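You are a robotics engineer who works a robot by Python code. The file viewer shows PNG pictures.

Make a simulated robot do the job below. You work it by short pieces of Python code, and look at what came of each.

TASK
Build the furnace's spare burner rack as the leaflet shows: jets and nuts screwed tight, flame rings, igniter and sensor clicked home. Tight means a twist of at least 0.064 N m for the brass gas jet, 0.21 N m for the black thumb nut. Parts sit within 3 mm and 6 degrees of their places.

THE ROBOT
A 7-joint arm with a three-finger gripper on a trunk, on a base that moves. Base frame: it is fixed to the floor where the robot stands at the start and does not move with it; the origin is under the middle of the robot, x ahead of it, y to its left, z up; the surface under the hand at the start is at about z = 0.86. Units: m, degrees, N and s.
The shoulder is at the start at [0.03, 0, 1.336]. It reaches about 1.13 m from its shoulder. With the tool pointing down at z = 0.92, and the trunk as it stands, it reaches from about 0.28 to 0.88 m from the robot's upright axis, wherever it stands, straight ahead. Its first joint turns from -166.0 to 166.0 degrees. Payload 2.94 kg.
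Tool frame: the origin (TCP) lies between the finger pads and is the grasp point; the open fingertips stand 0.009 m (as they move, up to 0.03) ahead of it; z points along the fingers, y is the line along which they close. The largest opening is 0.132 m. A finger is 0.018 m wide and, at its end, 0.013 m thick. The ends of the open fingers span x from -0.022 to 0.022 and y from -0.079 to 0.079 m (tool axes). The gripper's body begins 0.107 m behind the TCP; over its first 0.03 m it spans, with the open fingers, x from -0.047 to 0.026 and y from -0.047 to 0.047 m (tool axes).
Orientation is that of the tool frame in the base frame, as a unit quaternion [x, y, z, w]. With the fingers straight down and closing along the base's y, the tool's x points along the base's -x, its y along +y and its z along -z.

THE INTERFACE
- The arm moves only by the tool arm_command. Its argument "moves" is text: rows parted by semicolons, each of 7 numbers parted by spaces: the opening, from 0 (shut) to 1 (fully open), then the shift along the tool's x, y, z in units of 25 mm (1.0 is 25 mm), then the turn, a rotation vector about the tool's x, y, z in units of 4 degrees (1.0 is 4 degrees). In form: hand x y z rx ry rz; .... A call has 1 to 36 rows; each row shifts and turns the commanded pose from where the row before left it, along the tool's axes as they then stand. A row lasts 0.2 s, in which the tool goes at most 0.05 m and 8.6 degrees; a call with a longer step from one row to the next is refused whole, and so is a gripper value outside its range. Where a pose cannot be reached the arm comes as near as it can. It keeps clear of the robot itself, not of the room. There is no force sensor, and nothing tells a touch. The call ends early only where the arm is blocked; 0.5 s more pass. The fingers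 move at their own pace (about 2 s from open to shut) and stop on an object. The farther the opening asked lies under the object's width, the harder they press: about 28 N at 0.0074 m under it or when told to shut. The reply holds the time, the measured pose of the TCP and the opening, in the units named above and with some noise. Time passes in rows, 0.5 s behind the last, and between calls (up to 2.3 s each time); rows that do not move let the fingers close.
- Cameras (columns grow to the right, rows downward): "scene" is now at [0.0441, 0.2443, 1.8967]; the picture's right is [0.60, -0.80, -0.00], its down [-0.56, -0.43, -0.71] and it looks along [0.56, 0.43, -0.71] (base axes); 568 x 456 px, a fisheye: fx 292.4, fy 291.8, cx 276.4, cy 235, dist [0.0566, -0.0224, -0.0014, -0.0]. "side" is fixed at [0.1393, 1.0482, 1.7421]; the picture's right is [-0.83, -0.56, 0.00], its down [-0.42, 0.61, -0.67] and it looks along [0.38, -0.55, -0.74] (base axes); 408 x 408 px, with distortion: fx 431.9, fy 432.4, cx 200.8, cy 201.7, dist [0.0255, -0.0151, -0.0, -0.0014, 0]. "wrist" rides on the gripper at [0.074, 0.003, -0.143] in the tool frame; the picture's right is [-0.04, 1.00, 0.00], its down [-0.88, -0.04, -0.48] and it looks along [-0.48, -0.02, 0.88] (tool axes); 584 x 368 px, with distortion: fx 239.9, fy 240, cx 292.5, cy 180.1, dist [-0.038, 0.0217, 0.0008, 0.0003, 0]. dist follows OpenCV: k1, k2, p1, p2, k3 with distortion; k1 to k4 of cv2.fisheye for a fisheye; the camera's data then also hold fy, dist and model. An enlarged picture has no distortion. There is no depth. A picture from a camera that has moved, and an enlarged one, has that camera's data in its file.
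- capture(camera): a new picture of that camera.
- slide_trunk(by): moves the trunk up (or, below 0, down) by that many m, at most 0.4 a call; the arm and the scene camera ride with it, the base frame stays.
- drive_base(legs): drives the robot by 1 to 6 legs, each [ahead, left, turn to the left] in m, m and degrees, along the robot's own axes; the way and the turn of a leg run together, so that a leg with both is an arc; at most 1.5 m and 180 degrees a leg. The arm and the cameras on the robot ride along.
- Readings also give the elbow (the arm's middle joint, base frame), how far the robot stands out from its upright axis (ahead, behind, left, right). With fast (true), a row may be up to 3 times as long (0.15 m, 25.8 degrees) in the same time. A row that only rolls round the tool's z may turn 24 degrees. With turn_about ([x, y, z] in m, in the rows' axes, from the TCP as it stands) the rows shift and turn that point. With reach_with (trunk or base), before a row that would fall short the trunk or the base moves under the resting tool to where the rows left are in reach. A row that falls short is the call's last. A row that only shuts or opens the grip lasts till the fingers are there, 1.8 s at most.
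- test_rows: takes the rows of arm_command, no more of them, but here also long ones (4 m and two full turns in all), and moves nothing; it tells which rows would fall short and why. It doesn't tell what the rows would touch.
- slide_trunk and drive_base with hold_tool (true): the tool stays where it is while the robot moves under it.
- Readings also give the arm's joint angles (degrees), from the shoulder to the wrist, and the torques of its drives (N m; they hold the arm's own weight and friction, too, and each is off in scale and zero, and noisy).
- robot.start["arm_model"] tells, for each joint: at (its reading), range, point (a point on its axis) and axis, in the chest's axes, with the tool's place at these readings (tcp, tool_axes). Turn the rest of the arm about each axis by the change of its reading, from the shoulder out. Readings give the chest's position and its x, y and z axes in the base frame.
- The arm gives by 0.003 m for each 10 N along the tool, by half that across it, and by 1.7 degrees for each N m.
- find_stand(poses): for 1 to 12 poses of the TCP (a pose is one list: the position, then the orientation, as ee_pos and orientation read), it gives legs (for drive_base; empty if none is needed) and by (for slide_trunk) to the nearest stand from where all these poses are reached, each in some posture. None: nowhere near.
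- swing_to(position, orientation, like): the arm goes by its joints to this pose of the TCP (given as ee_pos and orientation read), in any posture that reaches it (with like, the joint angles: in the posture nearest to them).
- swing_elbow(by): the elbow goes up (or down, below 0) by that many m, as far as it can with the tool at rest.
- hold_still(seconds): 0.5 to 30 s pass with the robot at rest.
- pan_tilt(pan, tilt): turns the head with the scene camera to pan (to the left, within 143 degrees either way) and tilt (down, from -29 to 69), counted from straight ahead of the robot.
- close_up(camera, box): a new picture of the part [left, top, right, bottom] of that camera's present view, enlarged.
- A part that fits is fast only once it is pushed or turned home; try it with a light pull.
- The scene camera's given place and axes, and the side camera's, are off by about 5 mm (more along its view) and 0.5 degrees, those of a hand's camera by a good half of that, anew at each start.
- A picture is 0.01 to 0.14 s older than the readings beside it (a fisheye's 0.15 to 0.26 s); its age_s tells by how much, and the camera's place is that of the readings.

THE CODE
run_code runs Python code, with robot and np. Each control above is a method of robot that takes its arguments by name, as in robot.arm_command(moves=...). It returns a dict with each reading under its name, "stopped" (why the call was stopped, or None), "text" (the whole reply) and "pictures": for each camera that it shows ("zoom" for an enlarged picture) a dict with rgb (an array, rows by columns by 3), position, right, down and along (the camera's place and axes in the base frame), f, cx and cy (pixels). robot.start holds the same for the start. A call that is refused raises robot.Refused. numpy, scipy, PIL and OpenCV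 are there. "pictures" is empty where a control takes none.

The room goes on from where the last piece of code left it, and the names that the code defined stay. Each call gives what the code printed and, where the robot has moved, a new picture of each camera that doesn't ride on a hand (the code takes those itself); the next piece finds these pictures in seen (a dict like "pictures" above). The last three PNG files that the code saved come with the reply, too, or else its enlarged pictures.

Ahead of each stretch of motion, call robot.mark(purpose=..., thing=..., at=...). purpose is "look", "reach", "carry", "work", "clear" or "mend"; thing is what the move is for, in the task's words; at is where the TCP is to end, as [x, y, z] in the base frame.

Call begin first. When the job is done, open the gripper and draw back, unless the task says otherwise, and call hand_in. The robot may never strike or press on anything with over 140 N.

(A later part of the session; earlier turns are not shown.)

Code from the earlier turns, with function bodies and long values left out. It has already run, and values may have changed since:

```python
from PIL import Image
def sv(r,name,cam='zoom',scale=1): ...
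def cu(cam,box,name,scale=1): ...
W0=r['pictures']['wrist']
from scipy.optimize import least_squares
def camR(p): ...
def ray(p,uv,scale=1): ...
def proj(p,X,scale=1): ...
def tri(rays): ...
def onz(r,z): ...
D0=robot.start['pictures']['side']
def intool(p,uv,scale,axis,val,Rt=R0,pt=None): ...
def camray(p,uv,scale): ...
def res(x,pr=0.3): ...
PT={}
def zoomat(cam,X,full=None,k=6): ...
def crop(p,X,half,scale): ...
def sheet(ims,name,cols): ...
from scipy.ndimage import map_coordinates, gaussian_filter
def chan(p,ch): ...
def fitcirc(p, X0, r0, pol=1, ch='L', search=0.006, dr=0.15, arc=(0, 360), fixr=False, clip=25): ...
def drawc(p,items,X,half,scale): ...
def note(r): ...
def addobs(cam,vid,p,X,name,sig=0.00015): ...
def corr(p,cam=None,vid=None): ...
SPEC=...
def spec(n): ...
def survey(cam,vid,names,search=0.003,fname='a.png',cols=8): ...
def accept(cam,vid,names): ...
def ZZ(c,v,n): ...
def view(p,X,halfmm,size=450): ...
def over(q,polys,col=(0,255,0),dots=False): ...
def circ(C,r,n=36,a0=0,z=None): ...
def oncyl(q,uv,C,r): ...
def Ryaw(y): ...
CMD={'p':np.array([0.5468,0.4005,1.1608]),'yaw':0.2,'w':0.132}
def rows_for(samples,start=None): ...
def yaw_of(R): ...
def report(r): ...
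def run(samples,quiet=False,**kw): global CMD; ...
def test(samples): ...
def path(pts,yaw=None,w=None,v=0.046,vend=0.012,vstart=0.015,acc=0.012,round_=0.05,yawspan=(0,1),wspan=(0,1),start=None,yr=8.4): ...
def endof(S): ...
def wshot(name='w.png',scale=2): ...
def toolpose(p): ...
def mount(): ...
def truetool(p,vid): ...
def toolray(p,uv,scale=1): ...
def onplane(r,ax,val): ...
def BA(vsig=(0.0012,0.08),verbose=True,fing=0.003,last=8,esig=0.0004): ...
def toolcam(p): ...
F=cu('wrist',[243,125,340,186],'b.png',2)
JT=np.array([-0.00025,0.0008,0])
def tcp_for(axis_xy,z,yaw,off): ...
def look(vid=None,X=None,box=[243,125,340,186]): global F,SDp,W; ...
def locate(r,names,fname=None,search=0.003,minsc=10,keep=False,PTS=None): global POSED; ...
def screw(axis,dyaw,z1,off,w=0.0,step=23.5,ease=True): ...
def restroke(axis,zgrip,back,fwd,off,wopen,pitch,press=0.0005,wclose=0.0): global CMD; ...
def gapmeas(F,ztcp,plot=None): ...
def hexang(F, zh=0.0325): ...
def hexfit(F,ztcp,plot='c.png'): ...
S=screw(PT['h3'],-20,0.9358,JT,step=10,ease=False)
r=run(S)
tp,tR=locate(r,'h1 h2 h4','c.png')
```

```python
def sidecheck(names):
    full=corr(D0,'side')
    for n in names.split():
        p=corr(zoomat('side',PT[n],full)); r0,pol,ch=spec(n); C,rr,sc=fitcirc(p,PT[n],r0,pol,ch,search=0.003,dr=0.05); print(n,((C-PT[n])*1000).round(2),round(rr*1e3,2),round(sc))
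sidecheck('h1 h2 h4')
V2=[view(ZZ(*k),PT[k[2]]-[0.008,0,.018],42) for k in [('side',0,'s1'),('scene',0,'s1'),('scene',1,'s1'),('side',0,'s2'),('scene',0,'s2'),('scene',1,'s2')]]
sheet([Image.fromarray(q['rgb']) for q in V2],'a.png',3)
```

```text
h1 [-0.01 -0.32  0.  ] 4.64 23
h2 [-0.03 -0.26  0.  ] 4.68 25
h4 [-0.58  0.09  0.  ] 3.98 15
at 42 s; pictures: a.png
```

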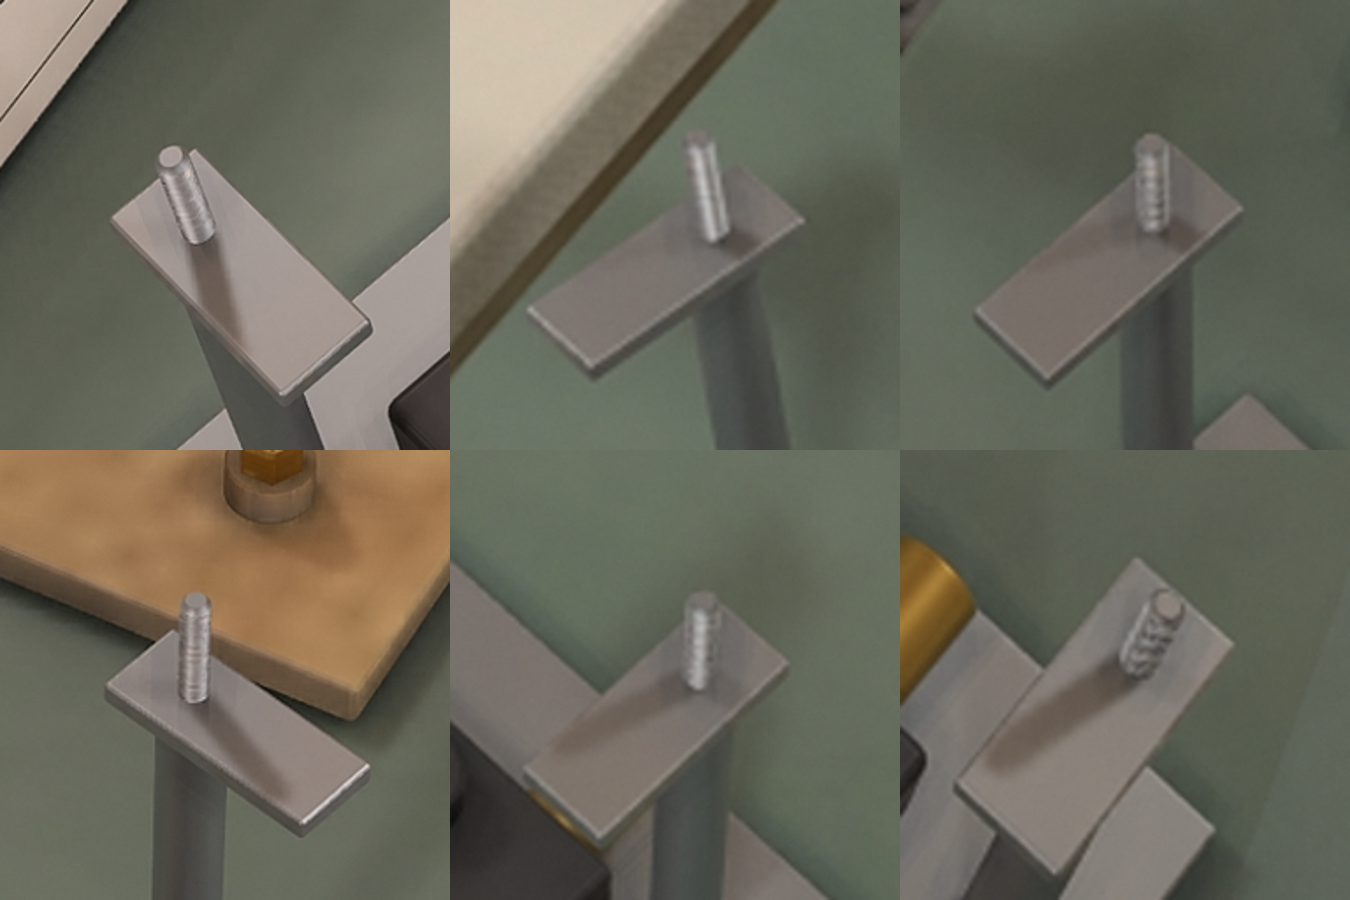

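```python
def tv(l): return tri([ray(V2[i],(u-450*(i%3),v-450*(i//3))) for i,u,v in l])
for n,l in [('s1',[(0,172,157),(1,696,137),(2,1151,143)]),('s2',[(3,196,602),(4,704,601),(5,1168,604)]),
 ('p1a',[(0,283,394),(1,528,311),(2,975,314)]),('p1b',[(0,369,319),(1,591,367),(2,1046,376)]),('p1c',[(0,111,218),(1,741,167)]),
 ('p2a',[(3,302,823),(4,525,774),(5,957,784)]),('p2b',[(3,368,766),(4,597,836),(5,1055,871)]),('p2c',[(3,106,683),(5,1136,559)])]:
    X,e=tv(l); PT[n]=X; print(n,X,e)
ax=(PT['h1']-PT['h4']); ax[2]=0; ax/=np.linalg.norm(ax); fr=np.array([-ax[1],ax[0],0]); RCEN=np.mean([PT[f'h{i}'] for i in (1,2,3,4)],0)
print('rack axis',np.degrees(np.arctan2(ax[1],ax[0])),'front',fr,RCEN)
for n in 's1 s2 p1a p1b p1c p2a p2b p2c'.split(): print(n,((PT[n]-RCEN)@np.array([ax,fr,[0,0,1]]).T*1000).round(1))
for n,uv,x in [('J1',(711,377),.0245),('J1out',(742,385),.0235),('J0',(848,617),.027)]: pass
for n,uv,x in [('J1',(993,424),.0245),('J1out',(1038,445),.022),('J0',(848,617),.027),('J0 low',(830,577),.025),('J2',(908,360),.0245),('J3',(853,319),.0245)]: print(n,onplane(toolray(W0,uv,2),0,x))
```

```text
s1 [0.5307 0.8424 1.0303] [0.1, 0.1, 0.1]
s2 [0.4799 0.5103 1.0297] [0.2, 0.1, 0.2]
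p1a [0.497  0.8568 1.0034] [0.2, 0.0, 0.3]
p1b [0.4942 0.8383 1.0041] [0.1, 0.2, 0.3]
p1c [0.5456 0.8495 1.0033] [0.1, 0.1]
p2a [0.446  0.5247 1.0029] [0.4, 0.4, 0.2]
p2b [0.4433 0.5067 1.0039] [0.1, 0.3, 0.3]
p2c [0.4945 0.5175 1.0039] [0.2, 0.2]
rack axis 81.26177329392117 front [-0.9884  0.1519  0.    ] [0.4934 0.6783 0.9023]
s1 [167.9 -12.  128. ]
s2 [-168.1  -12.2  127.4]
p1a [177.   23.6 101.1]
p1b [158.2  23.4 101.8]
p1c [177.1 -25.7 101.1]
p2a [-159.    23.5  100.7]
p2b [-177.2   23.4  101.6]
p2c [-158.8  -25.6  101.6]
J1 [ 0.0245  0.0784 -0.0726]
J1out [ 0.022   0.0849 -0.0759]
J0 [ 0.027   0.0323 -0.1112]
J0 low [ 0.025   0.0336 -0.1045]
J2 [ 0.0245  0.0774 -0.0471]
J3 [ 0.0245  0.0763 -0.0229]
at 42 s; pictures: none, as the robot has not moved
```

```python
def release(wopen,z=None):
    p=CMD['p'].copy(); S=[]
    if z is not None: p[2]=z; S.append((p,CMD['yaw'],CMD['w']))
    return S+[(p,CMD['yaw'],wopen)]
def arc(dst,top,yaw,w=None,up=0.05,down=0.05,y0=0.12,y1=1.0,vstart=0.008,vend=0.012,start=None,wspan=(0,1),lean=0.0):
    c=start or CMD; a=np.array(c['p']); dst=np.array(dst); d=dst-a; d[2]=0; L=np.linalg.norm(d); d/=L
    la=min(0.045,L*0.2); lb=min(0.025,L*0.15)
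    pts=[a+[0,0,min(up,(top-a[2])*0.8)],np.r_[(a+d*la)[:2],top],np.r_[(dst-d*lb)[:2],top],dst+[0,0,min(down,(top-dst[2])*0.8)],dst]
    return path(pts,yaw=yaw,w=w,vstart=vstart,vend=vend,round_=[0.03,0.06,0.07,0.04],yawspan=(y0,y1),start=c,wspan=wspan)
def goto_jet(n):
    robot.mark(purpose='clear',thing='brass gas jet',at=(CMD['p']+[0,0,0.05]).tolist())
    S=release(0.030)
    tgt=tcp_for(PT[n],0.955,95.4,JT)
    a=CMD['p']; 
    S+=path([a+[0,0,0.10],np.r_[a[:2]+[0.012,-0.012],1.10],[0.54,0.47,1.10],np.r_[tgt[:2],1.04],tgt],yaw=95.4,w=0.030,vstart=0.01,round_=[0.03,0.05,0.08,0.06],yawspan=(0.05,1),start=endof(S))
    robot.mark(purpose='reach',thing='brass gas jet',at=tgt.tolist())
    return S
S=goto_jet('j2'); print(len(S)); print(np.array([np.r_[s_[0],s_[1]] for s_ in S]))
r=run(S)
tp,tR=locate(r,'j2 j3 b1 n1 o1 o2','c.png',keep=True)
look()
```

```text
17
[[  0.4875   0.6431   0.9358 -20.85  ]
 [  0.4875   0.6431   0.9506 -19.3204]
 [  0.4875   0.6431   0.9762 -11.6724]
 [  0.4876   0.643    1.0125  -4.0243]
 [  0.4913   0.6392   1.0555   3.6237]
 [  0.5009   0.6208   1.0918  11.2717]
 [  0.5123   0.5801   1.1     18.9197]
 [  0.5229   0.5379   1.0999  26.5678]
 [  0.5327   0.4955   1.0973  34.2158]
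 [  0.5413   0.4533   1.0912  41.8638]
 [  0.5487   0.4116   1.0816  49.5118]
 [  0.555    0.3703   1.0692  57.1599]
 [  0.5613   0.3292   1.0563  64.8079]
 [  0.5667   0.2933   1.0333  72.4559]
 [  0.569    0.2776   0.9991  80.1039]
 [  0.5693   0.2759   0.9717  87.752 ]
 [  0.5693   0.2759   0.955   95.4   ]]
t=47.0 stop=None ee=[0.5694, 0.2754, 0.956] d_mm=[ 0.1 -0.5  1. ] dyaw=0.28 tilt=[-0.23 -0.25] w=0.0298 q=[-0.8, 20.6, 43.2, 98.0, -0.6, 18.2, -94.2] tq=[-0.83, -33.88, -14.73, -7.25, -0.25, -0.21, 0.11]
locate ['j2', 'j3', 'b1', 'n1', 'o1', 'o2'] tcp [0.5695 0.275  0.9558] -ee [ 0.08 -0.41 -0.19] yaw 95.71 tilt [-0.22 -0.37] res [0.12 0.02 0.2  0.03 0.07 0.06]
at 47 s; pictures: scene, side, c.png, b.png
```

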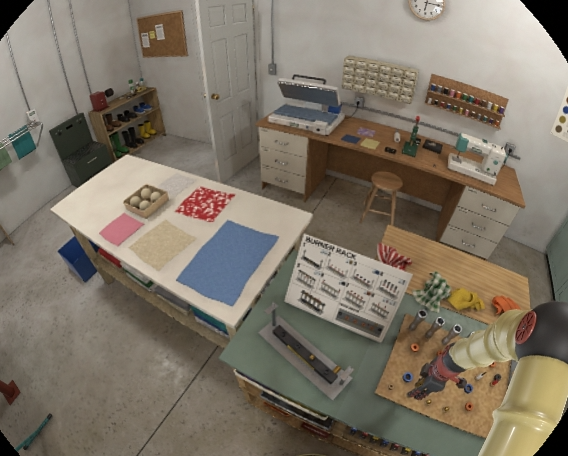

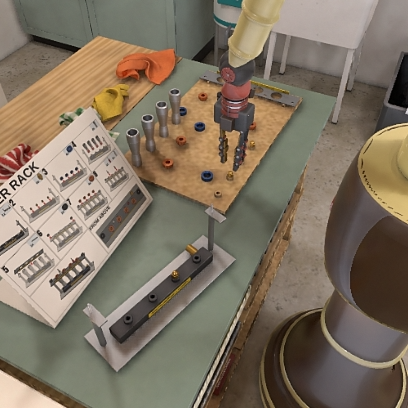

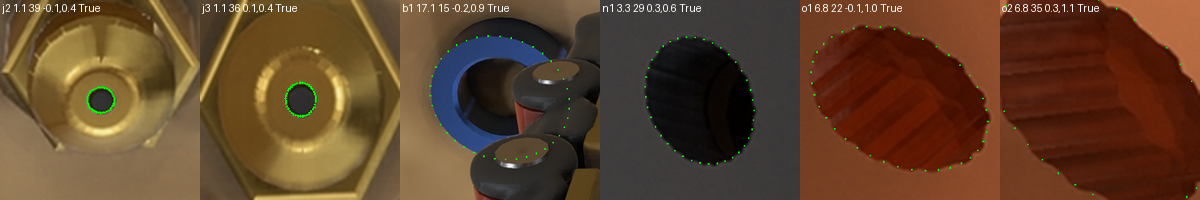

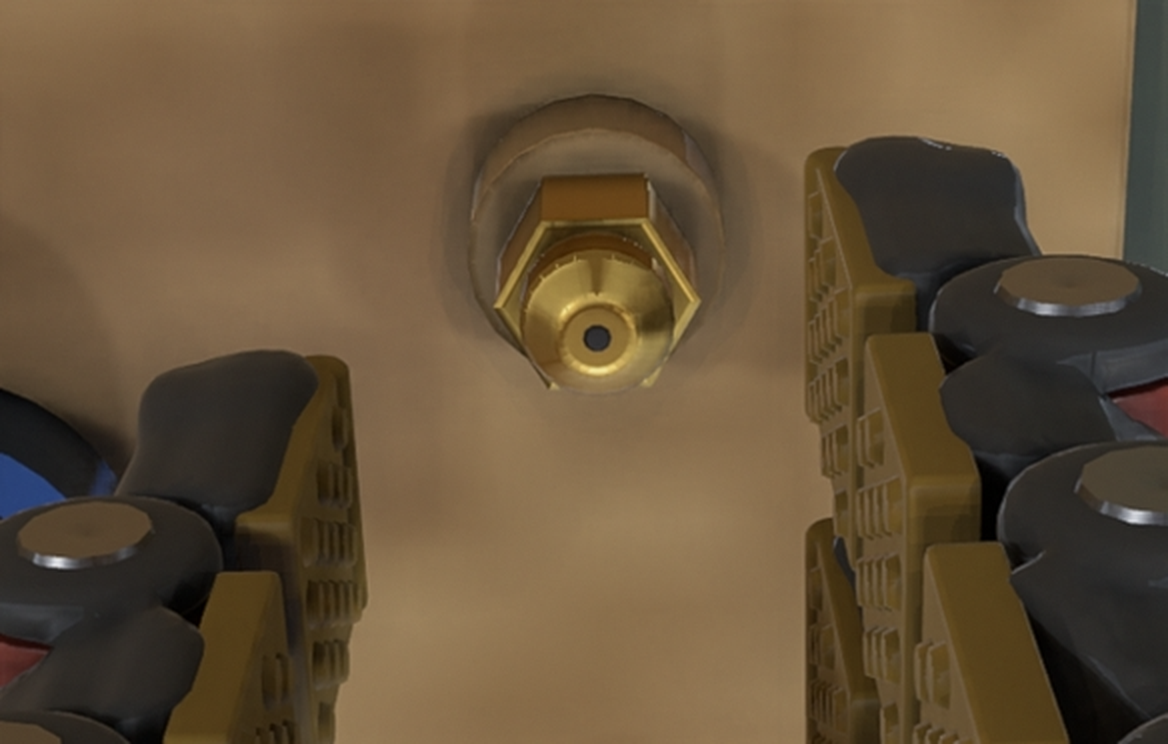

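```python
AXIS=np.array([0.098,0.268])
def az(p): return np.degrees(np.arctan2(p[1]-AXIS[1],p[0]-AXIS[0]))
def rezero(tp,tR=None):
    CMD['p']=np.array(tp,float).copy()
def grab_jet(n):
    g=tcp_for(PT[n],PT[n][2]+0.0143,95.4,JT)
    S=path([[g[0],g[1],g[2]+0.02],g],yaw=95.4,vend=0.005,vstart=0.012,acc=0.008,round_=0.02)+[(g,95.4,0.0)]
    robot.mark(purpose='reach',thing='brass gas jet',at=g.tolist())
    return run(S)
def carry_jet(hn):
    h=PT[hn]; y=az(h)+165; hov=tcp_for(h,0.967,y,JT); a=CMD['p']
    mid=np.array([0.545,0.44,1.105]) if a[1]<0.33 else np.array([0.555,0.40,1.105])
    S=path([a+[0,0,0.07],mid,np.r_[hov[:2],1.115],hov],yaw=y,w=0.0,vstart=0.008,round_=[0.045,0.07,0.05],yawspan=(0.1,1))
    print(np.array([np.r_[s_[0],s_[1]] for s_ in S]))
    robot.mark(purpose='carry',thing='brass gas jet',at=hov.tolist())
    return S
rezero(tp)
r=grab_jet('j2')
assert 0.012<r['width']<0.015
S=carry_jet('h4')
```

```text
t=48.9 stop=None ee=[0.5685, 0.2762, 0.9131] d_mm=[-0.8  0.3  1.5] dyaw=0.19 tilt=[-0.07 -0.25] w=0.0141 q=[-1.0, 25.6, 45.1, 94.9, -0.6, 14.2, -93.9] tq=[-0.37, -35.27, -13.78, -5.69, -0.12, 0.04, -0.19]
[[  0.5693   0.2759   0.9246  95.4   ]
 [  0.5692   0.2766   0.9482  99.4197]
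 [  0.5677   0.2869   0.9808 107.4591]
 [  0.5634   0.3159   1.0117 115.4985]
 [  0.5583   0.3505   1.0377 123.5379]
 [  0.5531   0.385    1.0636 131.5773]
 [  0.5454   0.4213   1.0864 139.6167]
 [  0.5327   0.4598   1.1019 147.6561]
 [  0.5155   0.499    1.1093 155.6955]
 [  0.4961   0.5379   1.1118 163.7349]
 [  0.4798   0.5704   1.0922 171.7743]
 [  0.4774   0.5754   1.0495 179.8137]
 [  0.4774   0.5754   1.0112 187.853 ]
 [  0.4774   0.5754   0.9837 195.8924]
 [  0.4774   0.5754   0.967  203.9318]]
at 49 s; pictures: scene, side
```

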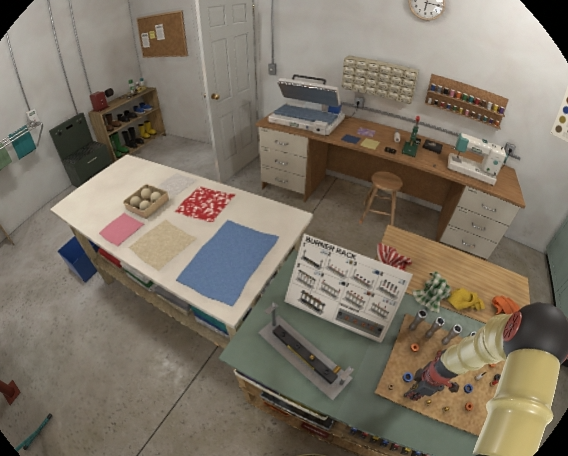

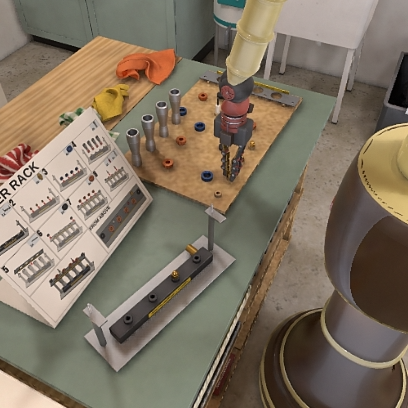

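```python
look()
tp,tR=locate(r,'j3 n1 o1 o2')
q=toolcam(F); C,rr,sc=fitcirc(q,[0,0.00115,tp[2]-PT['j2'][2]],0.00103,1,'r',search=0.002); print('jet orifice in tool',C*1000,rr,sc)
```

```text
locate ['j3', 'n1', 'o1'] tcp [0.5685 0.276  0.9114] -ee [-0.05 -0.16 -1.67] yaw 95.62 tilt [ 0.01 -0.33] res [0.06 0.05 0.04]
jet orifice in tool [-0.133   0.9885 14.1203] 0.001065045771090949 45.33495280758481
at 49 s; pictures: b.png
```

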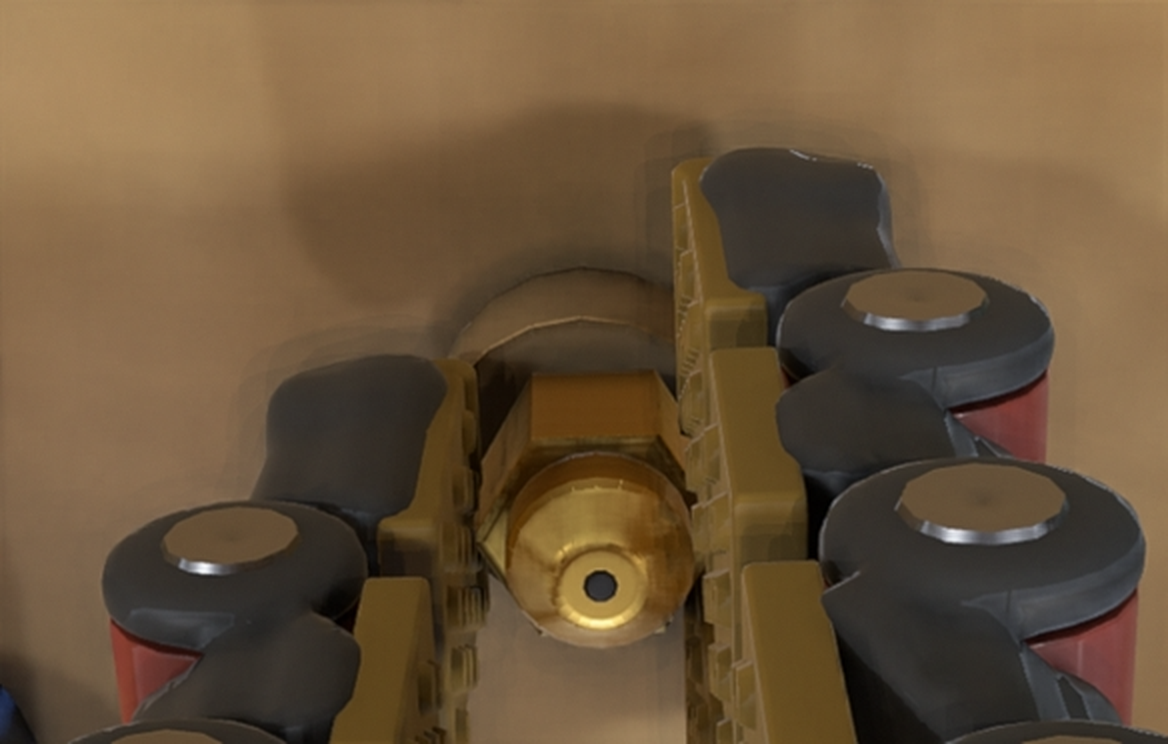

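```python
ZJ=0.0141
r=run(S)
SPEC['k']=(0.00103,1,'r')
PT['k3']=PT['h3']+[0,0,0.001+0.018]
tp,tR=locate(r,'h1 h2 h4 k3','c.png')
look()
def jetintool(z):
    q=toolcam(F); C,rr,sc=fitcirc(q,[0,0.0009,z],0.00103,1,'r',search=0.002); print('jet orifice in tool',(C*1000).round(2),round(rr*1e3,2),round(sc)); return C
C=jetintool(ZJ)
print('jet tip world - hole',(tp+tR@np.r_[C[:2],0.041]-PT['h4'])*1000)
```

```text
t=52.4 stop=None ee=[0.4753, 0.5757, 0.9659] d_mm=[-2.1  0.3 -1.1] dyaw=0.31 tilt=[-0.09 -0.14] w=0.014 q=[-39.2, 20.8, 41.9, 96.6, -0.1, 20.6, -164.8] tq=[-1.75, -34.17, -15.49, -7.78, -0.13, -0.23, -0.09]
locate ['h1', 'h2', 'h4', 'k3'] tcp [0.4755 0.5761 0.9669] -ee [0.19 0.41 0.96] yaw 204.30 tilt [-0.16 -0.15] res [0.08 0.02 0.04 0.02]
jet orifice in tool [-0.2   1.01 14.1 ] 1.06 61
jet tip world - hole [-1.8301  0.4806 23.6013]
at 52 s; pictures: scene, side, c.png, b.png
```

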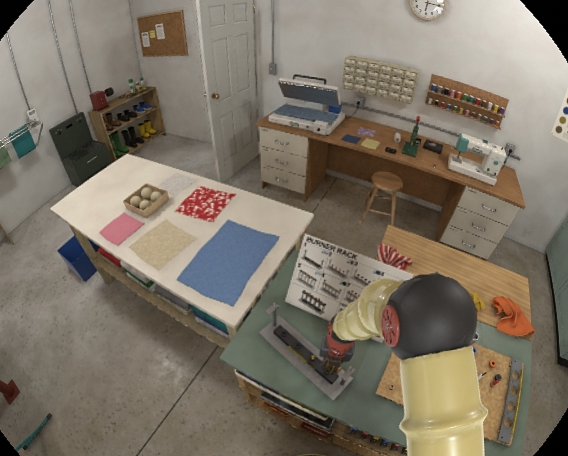

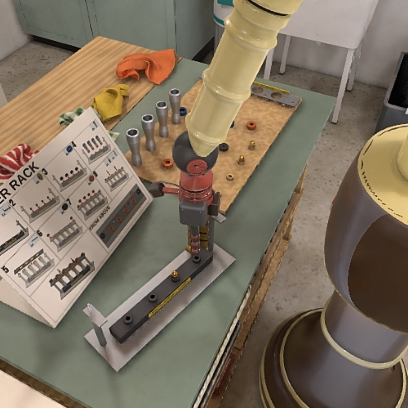

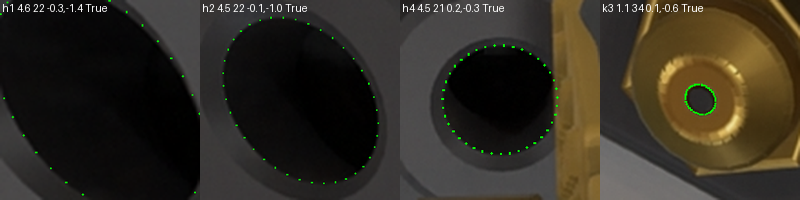

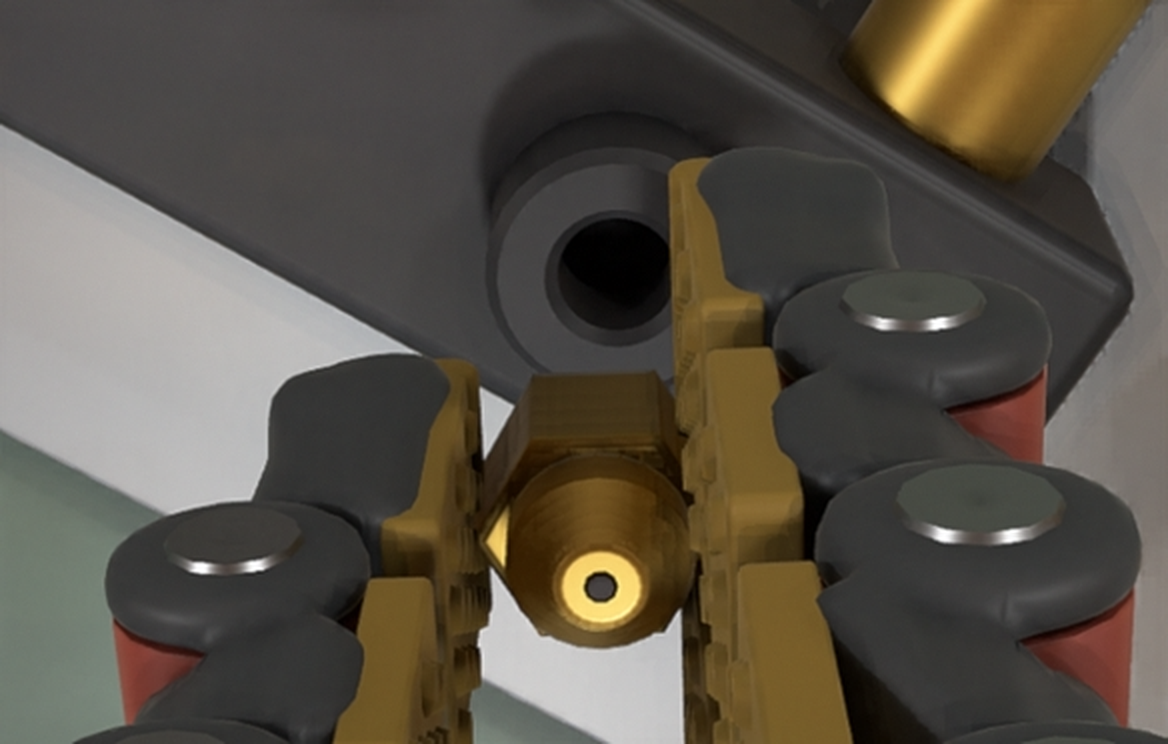

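```python
def insert_jet(hn,tp,zj):
    global ZS
    rezero(tp); y=CMD['yaw']; ZS=0.9392-(0.015-zj)
    g=tcp_for(PT[hn],ZS-0.003,y,JT)
    S=path([[g[0],g[1],0.953],g],vend=0.003,vstart=0.006,acc=0.003,v=0.01,round_=0.006)
    robot.mark(purpose='carry',thing='brass gas jet',at=g.tolist())
    r=run(S)
    print('height over expected thread start %.1f mm'%((r['ee_pos'][2]-ZS)*1e3))
    assert abs(r['ee_pos'][2]-ZS)<0.0025
    S=screw(PT[hn],-330,ZS-0.003-0.0008,JT)
    robot.mark(purpose='work',thing='brass gas jet',at=S[-1][0].tolist())
    return run(S)
r=insert_jet('h4',tp,ZJ)
look(X=PT['h4']+[0,0,0.05]); gapmeas(F,r['ee_pos'][2]); hexfit(F,r['ee_pos'][2]-0.0025)
```

```text
t=53.6 stop=None ee=[0.4783, 0.5753, 0.939] d_mm=[ 0.9 -0.1  3.7] dyaw=0.31 tilt=[ 0.14 -0.09] w=0.014 q=[-39.0, 24.1, 43.1, 94.4, -0.2, 18.1, -164.9] tq=[-1.09, -28.61, -12.46, -6.06, -0.14, -0.38, 0.09]
height over expected thread start 0.7 mm
t=57.1 stop=None ee=[0.4773, 0.5758, 0.9374] d_mm=[0.4 0.6 2.9] dyaw=0.33 tilt=[-0.31 -0.16] w=0.014 q=[-38.9, 24.1, 43.6, 93.6, 0.3, 18.8, 164.5] tq=[-1.19, -31.17, -14.15, -8.49, -0.17, -1.31, -0.01]
hex edge 5.94 boss edges 8.90 10.34  gap mm 2.34 (outer edge: 2.41)
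hex in tool 0.2 deg, in room 53.7, centre [-0.06  0.82] cost 0.025
at 57 s; pictures: scene, side, b.png, a.png
```

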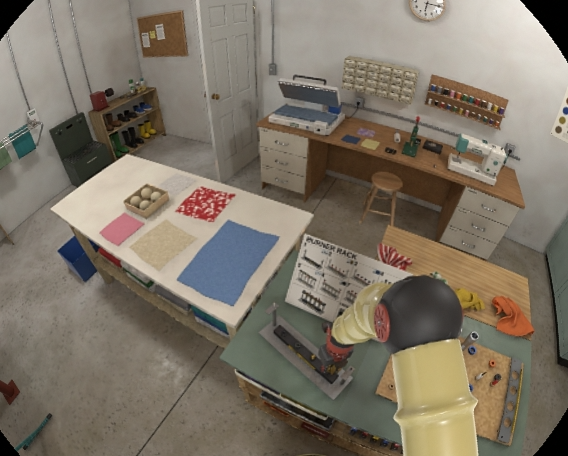

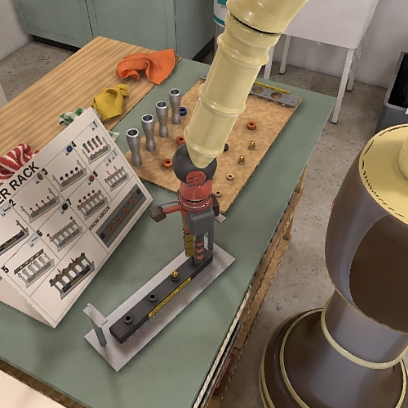

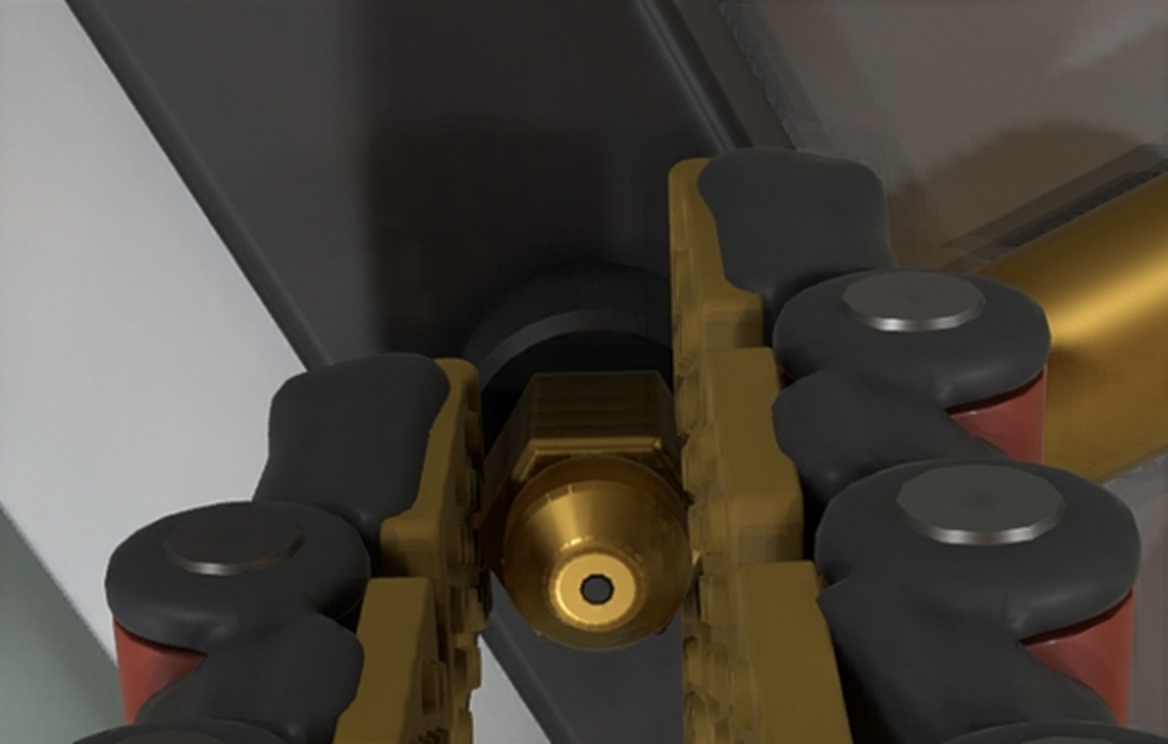

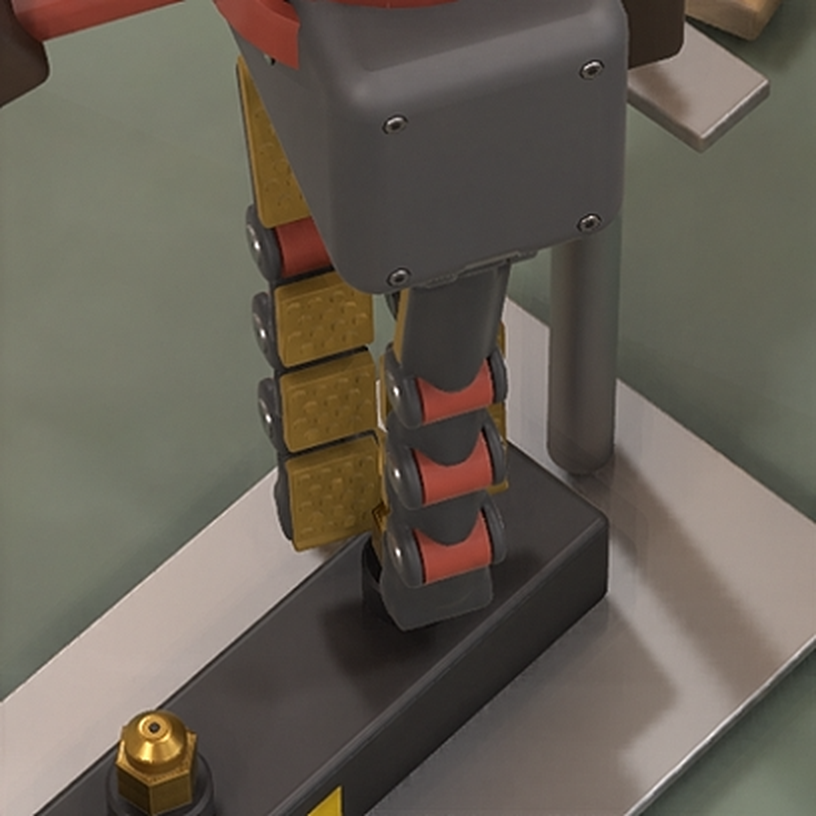

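```python
def strokes(hn,zs=(0.9378,0.9368)):
    for z in zs:
        S=restroke(PT[hn],z,300,300,JT,0.024,0.00125)
        robot.mark(purpose='work',thing='brass gas jet',at=S[-1][0].tolist())
        r=run(S); look(); gp=gapmeas(F,r['ee_pos'][2]); hexfit(F,r['ee_pos'][2]-gp)
    return r,gp
r,gp=strokes('h4')
```

```text
t=65.2 stop=None ee=[0.4765, 0.575, 0.9368] d_mm=[-0.4 -0.2  0.5] dyaw=0.07 tilt=[-0.05 -0.15] w=0.014 q=[-39.0, 25.9, 40.2, 96.4, -0.3, 17.3, 165.4] tq=[-1.14, -32.06, -14.17, -7.32, -0.01, -0.34, 0.0]
hex edge 6.48 boss edges 9.18 10.58  gap mm 1.71 (outer edge: 1.69)
hex in tool 0.1 deg, in room 53.8, centre [0.21 0.81] cost 0.024
t=73.7 stop=None ee=[0.476, 0.574, 0.9348] d_mm=[-0.9 -1.2 -0.5] dyaw=-0.03 tilt=[-0.05 -0.41] w=0.014 q=[-39.1, 25.1, 42.0, 95.1, -0.8, 17.7, 166.0] tq=[-0.64, -34.91, -14.64, -6.68, 0.05, -0.3, -0.03]
hex edge 7.08 boss edges 9.40 10.80  gap mm 0.78 (outer edge: 0.75)
hex in tool -1.5 deg, in room 55.5, centre [0.4  0.81] cost 0.011
at 74 s; pictures: scene, side, b.png
```

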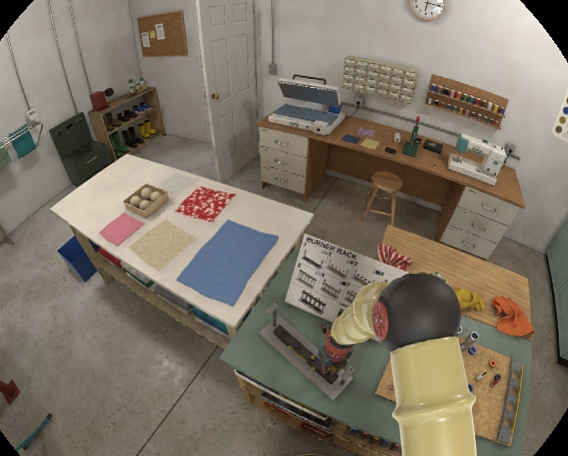

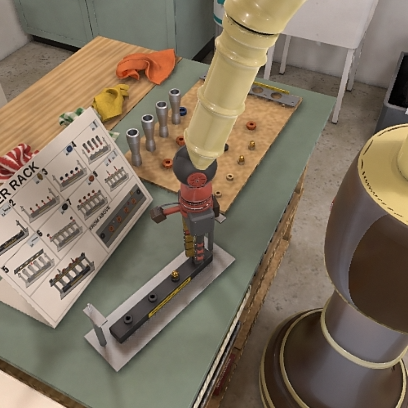

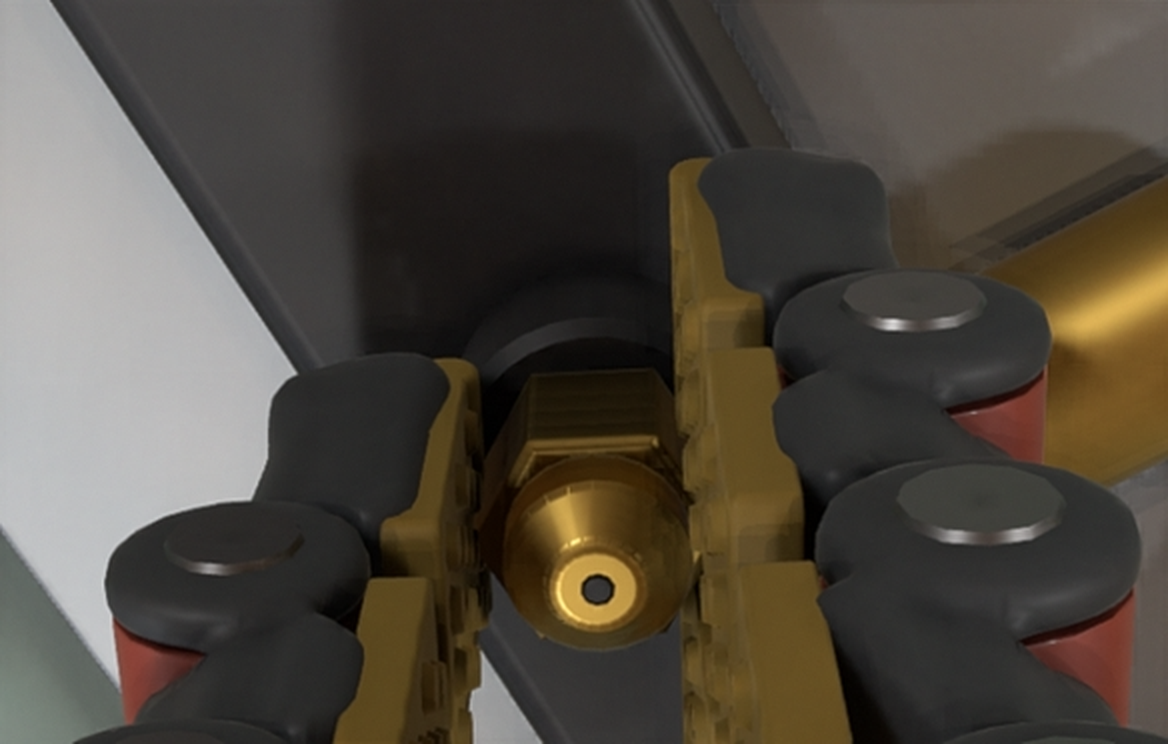

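```python
def laststroke(hn,fwd=192):
    S=restroke(PT[hn],0.9362,300,fwd,JT,0.024,0.00125,press=0.0002)
    robot.mark(purpose='work',thing='brass gas jet',at=S[-1][0].tolist())
    r=run(S); look(); a=hexfit(F,r['ee_pos'][2]); return r,a
r,a=laststroke('h4')
```

```text
t=80.9 stop=None ee=[0.4768, 0.5732, 0.9347] d_mm=[-0.2 -0.6 -0.6] dyaw=0.01 tilt=[ 0.32 -0.17] w=0.014 q=[-39.0, 24.8, 42.4, 95.1, -0.7, 17.4, 57.9] tq=[-1.45, -33.14, -14.03, -6.52, -0.08, 0.1, -0.17]
hex in tool 18.2 deg, in room 23.7, centre [-0.56  0.19] cost 0.015
at 81 s; pictures: scene, side, b.png
```

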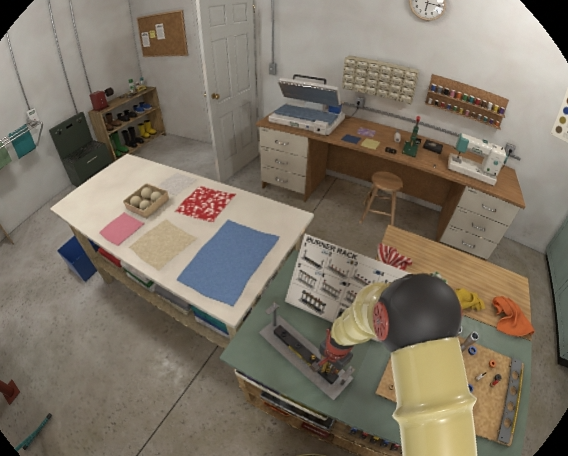

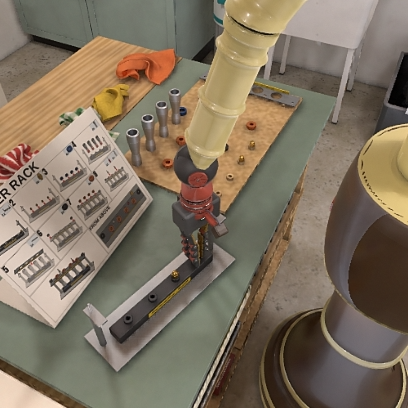

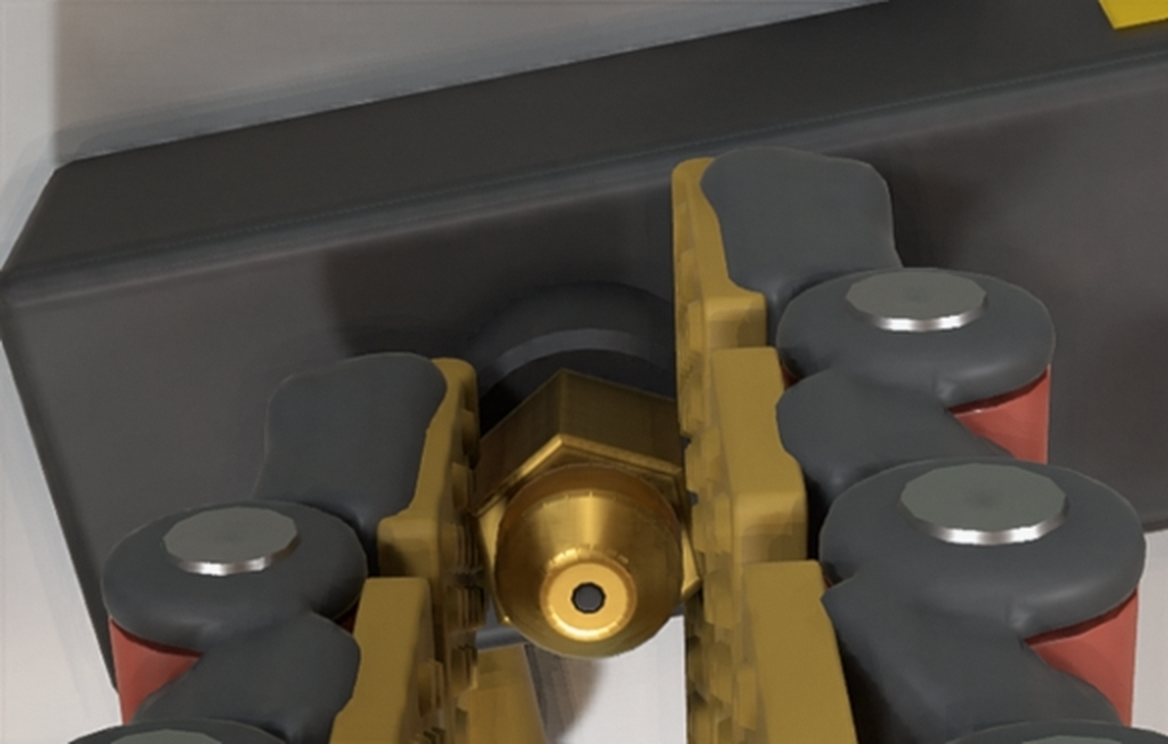

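```python
def letgo(thing,wopen,z=None):
    S=release(wopen,z); robot.mark(purpose='clear',thing=thing,at=S[-1][0].tolist()); return run(S,quiet=True)
def goto_jet(n):
    letgo('brass gas jet',0.028)
    tgt=tcp_for(PT[n],0.955,95.4,JT); a=CMD['p']
    S=path([a+[0,0,0.11],np.r_[a[:2]+[0.008,-0.012],1.105],[0.54,0.46,1.10],np.r_[tgt[:2],1.03],tgt],yaw=95.4,w=0.028,vstart=0.01,round_=[0.03,0.05,0.08,0.06],yawspan=(0.05,1))
    robot.mark(purpose='reach',thing='brass gas jet',at=tgt.tolist())
    return run(S)
r=goto_jet('j3')
tp,tR=locate(r,'j3 j4 n1 o2 b2 b3 o3','c.png',keep=True)
rezero(tp)
r=grab_jet('j3')
look()
tp,tR=locate(r,'j4 n1 o2 b2 b3 o3'); ZJ=tp[2]-PT['j3'][2]; C=jetintool(ZJ)
```

```text
t=85.3 stop=None ee=[0.5766, 0.2009, 0.9553] d_mm=[ 0.1 -0.4  0.3] dyaw=0.44 tilt=[-0.4 -0.1] w=0.0277 q=[8.0, 22.2, 42.1, 96.5, -0.3, 19.3, -103.4] tq=[-0.45, -34.96, -14.99, -7.4, -0.23, -0.21, 0.02]
locate ['j3', 'j4', 'n1', 'o2', 'b2'] tcp [0.5775 0.2012 0.9547] -ee [ 0.93  0.32 -0.59] yaw 95.81 tilt [-0.4  -0.24] res [0.04 0.08 0.01 0.05 0.12]
t=87.8 stop=None ee=[0.5759, 0.2, 0.9126] d_mm=[-0.6 -1.3  0.9] dyaw=0.28 tilt=[-0.08  0.08] w=0.0138 q=[8.2, 29.5, 39.3, 96.7, 0.7, 14.3, -104.3] tq=[-2.6, -36.16, -12.91, -6.51, -0.05, -0.17, -0.03]
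locate ['j4', 'n1', 'o2', 'b2'] tcp [0.5762 0.2007 0.9121] -ee [ 0.26  0.7  -0.55] yaw 95.64 tilt [-0.12  0.05] res [0.06 0.04 0.05 0.14]
jet orifice in tool [-0.72  0.71 14.67] 1.07 41
at 88 s; pictures: scene, side, c.png, b.png
```

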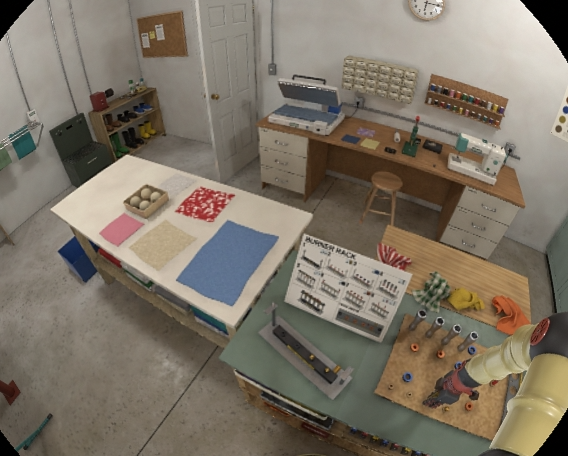

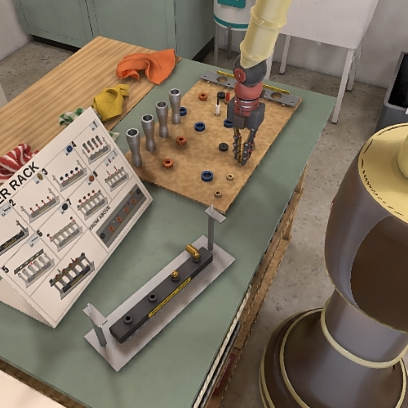

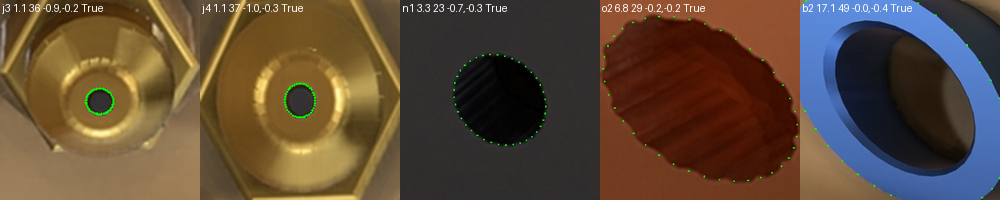

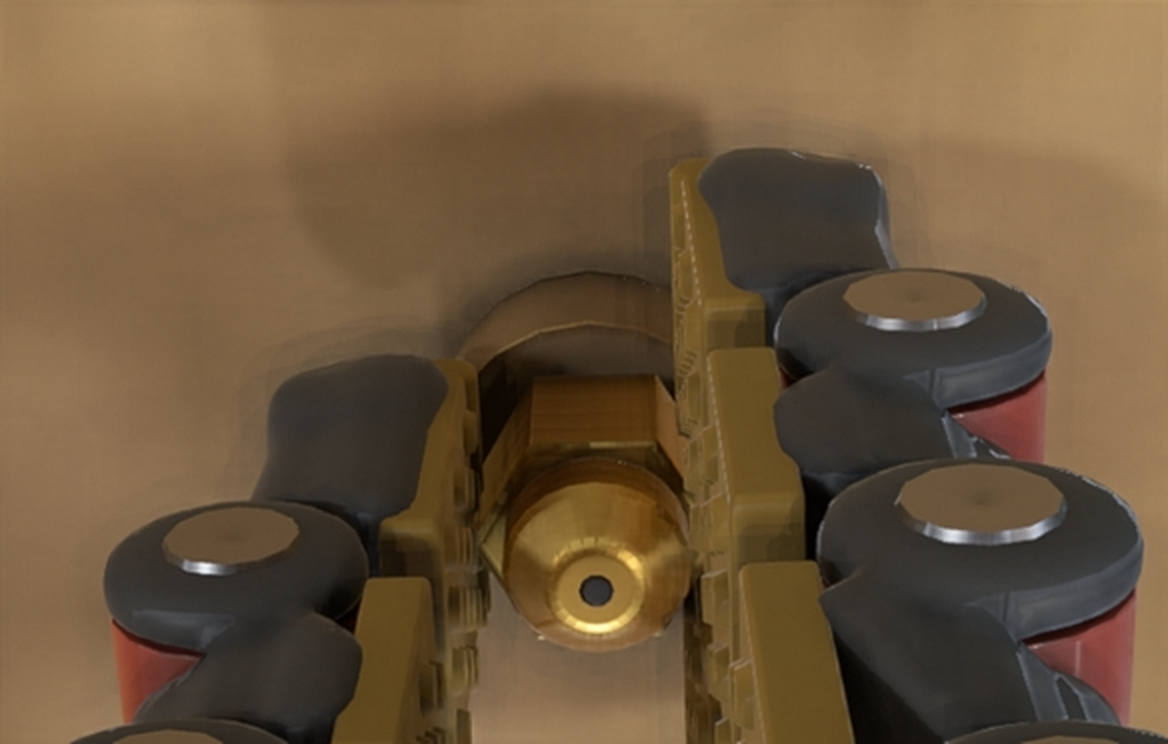

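```python
def carry_jet(hn):
    h=PT[hn]; y=az(h)+165; hov=tcp_for(h,0.967,y,JT); a=CMD['p']
    S=path([a+[0,0,0.07],[0.545,0.44,1.105],np.r_[hov[:2]+[0,-0.005],1.11],hov],yaw=y,w=0.0,vstart=0.008,round_=[0.045,0.07,0.055 if hn=='h1' else 0.08],yawspan=(0.1,1))
    robot.mark(purpose='carry',thing='brass gas jet',at=hov.tolist())
    return run(S)
PT['k4']=PT['h4']+[0,0,0.019]
r=carry_jet('h2')
tp,tR=locate(r,'h1 h2 k3 k4','c.png')
look(); C=jetintool(ZJ)
print('jet tip world - hole',(tp+tR@np.r_[C[:2],0.041]-PT['h2'])*1000)
```

```text
t=92.0 stop=None ee=[0.4956, 0.7139, 0.9668] d_mm=[-2.8  0.2 -0.2] dyaw=0.25 tilt=[0. 0.] w=0.0138 q=[-48.3, 34.5, 31.2, 84.1, 0.0, 30.0, -164.8] tq=[-0.59, -42.66, -17.67, -10.21, -0.06, -0.15, -0.13]
locate ['h1', 'h2', 'k3', 'k4'] tcp [0.4952 0.7148 0.9661] -ee [-0.42  0.89 -0.73] yaw 213.16 tilt [0.07 0.1 ] res [0.1  0.02 0.06 0.07]
jet orifice in tool [-0.66  0.79 14.67] 1.06 58
jet tip world - hole [-3.5489  0.9167 22.8194]
at 92 s; pictures: scene, side, c.png, b.png
```

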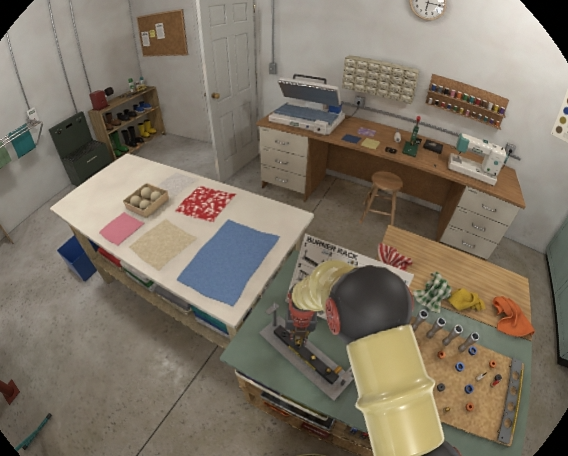

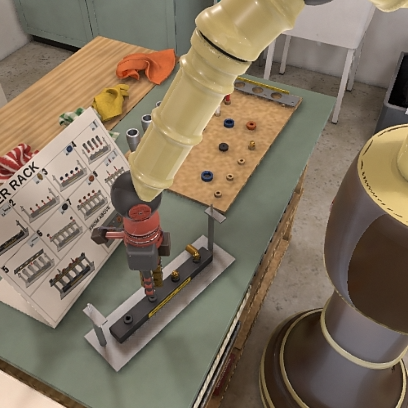

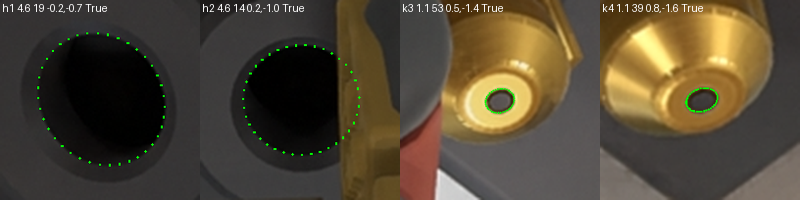

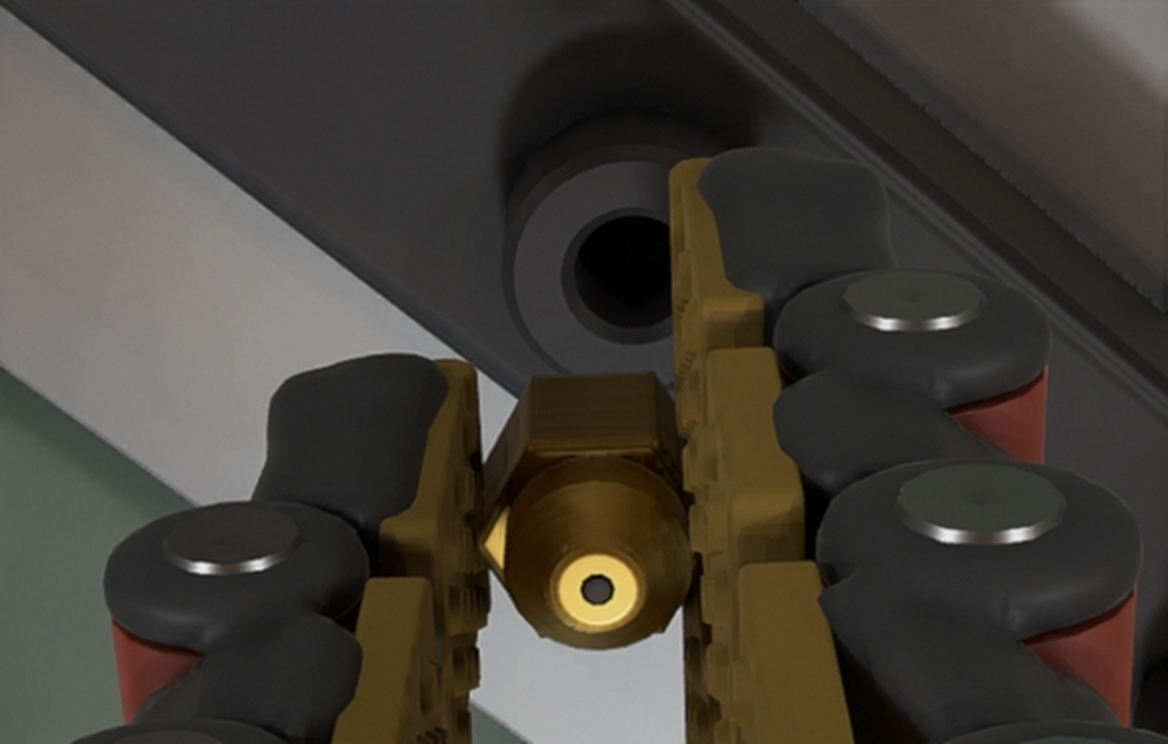

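```python
CMD['yaw']+=0.25
JT=np.array([-0.0005,0.0008,0])
r=insert_jet('h2',tp,ZJ)
JT=np.array([-0.00025,0.0008,0])
look(); gp=gapmeas(F,r['ee_pos'][2]); hexfit(F,r['ee_pos'][2]-gp)
```

```text
t=93.1 stop=None ee=[0.499, 0.7127, 0.9415] d_mm=[ 0.4 -1.2  5.6] dyaw=-0.00 tilt=[-0.22 -0.07] w=0.0138 q=[-47.9, 37.6, 31.7, 82.1, 0.2, 28.6, -165.2] tq=[0.66, -36.91, -14.75, -9.03, -0.44, -0.91, 0.1]
height over expected thread start 2.6 mm
Traceback (most recent call last):
  File "code46", line 4, in <module>
    r=insert_jet('h2',tp,ZJ)
  File "code41", line 10, in insert_jet
    assert abs(r['ee_pos'][2]-ZS)<0.0025
           ^^^^^^^^^^^^^^^^^^^^^^^^^^^^^
AssertionError
at 93 s; pictures: scene, side
```

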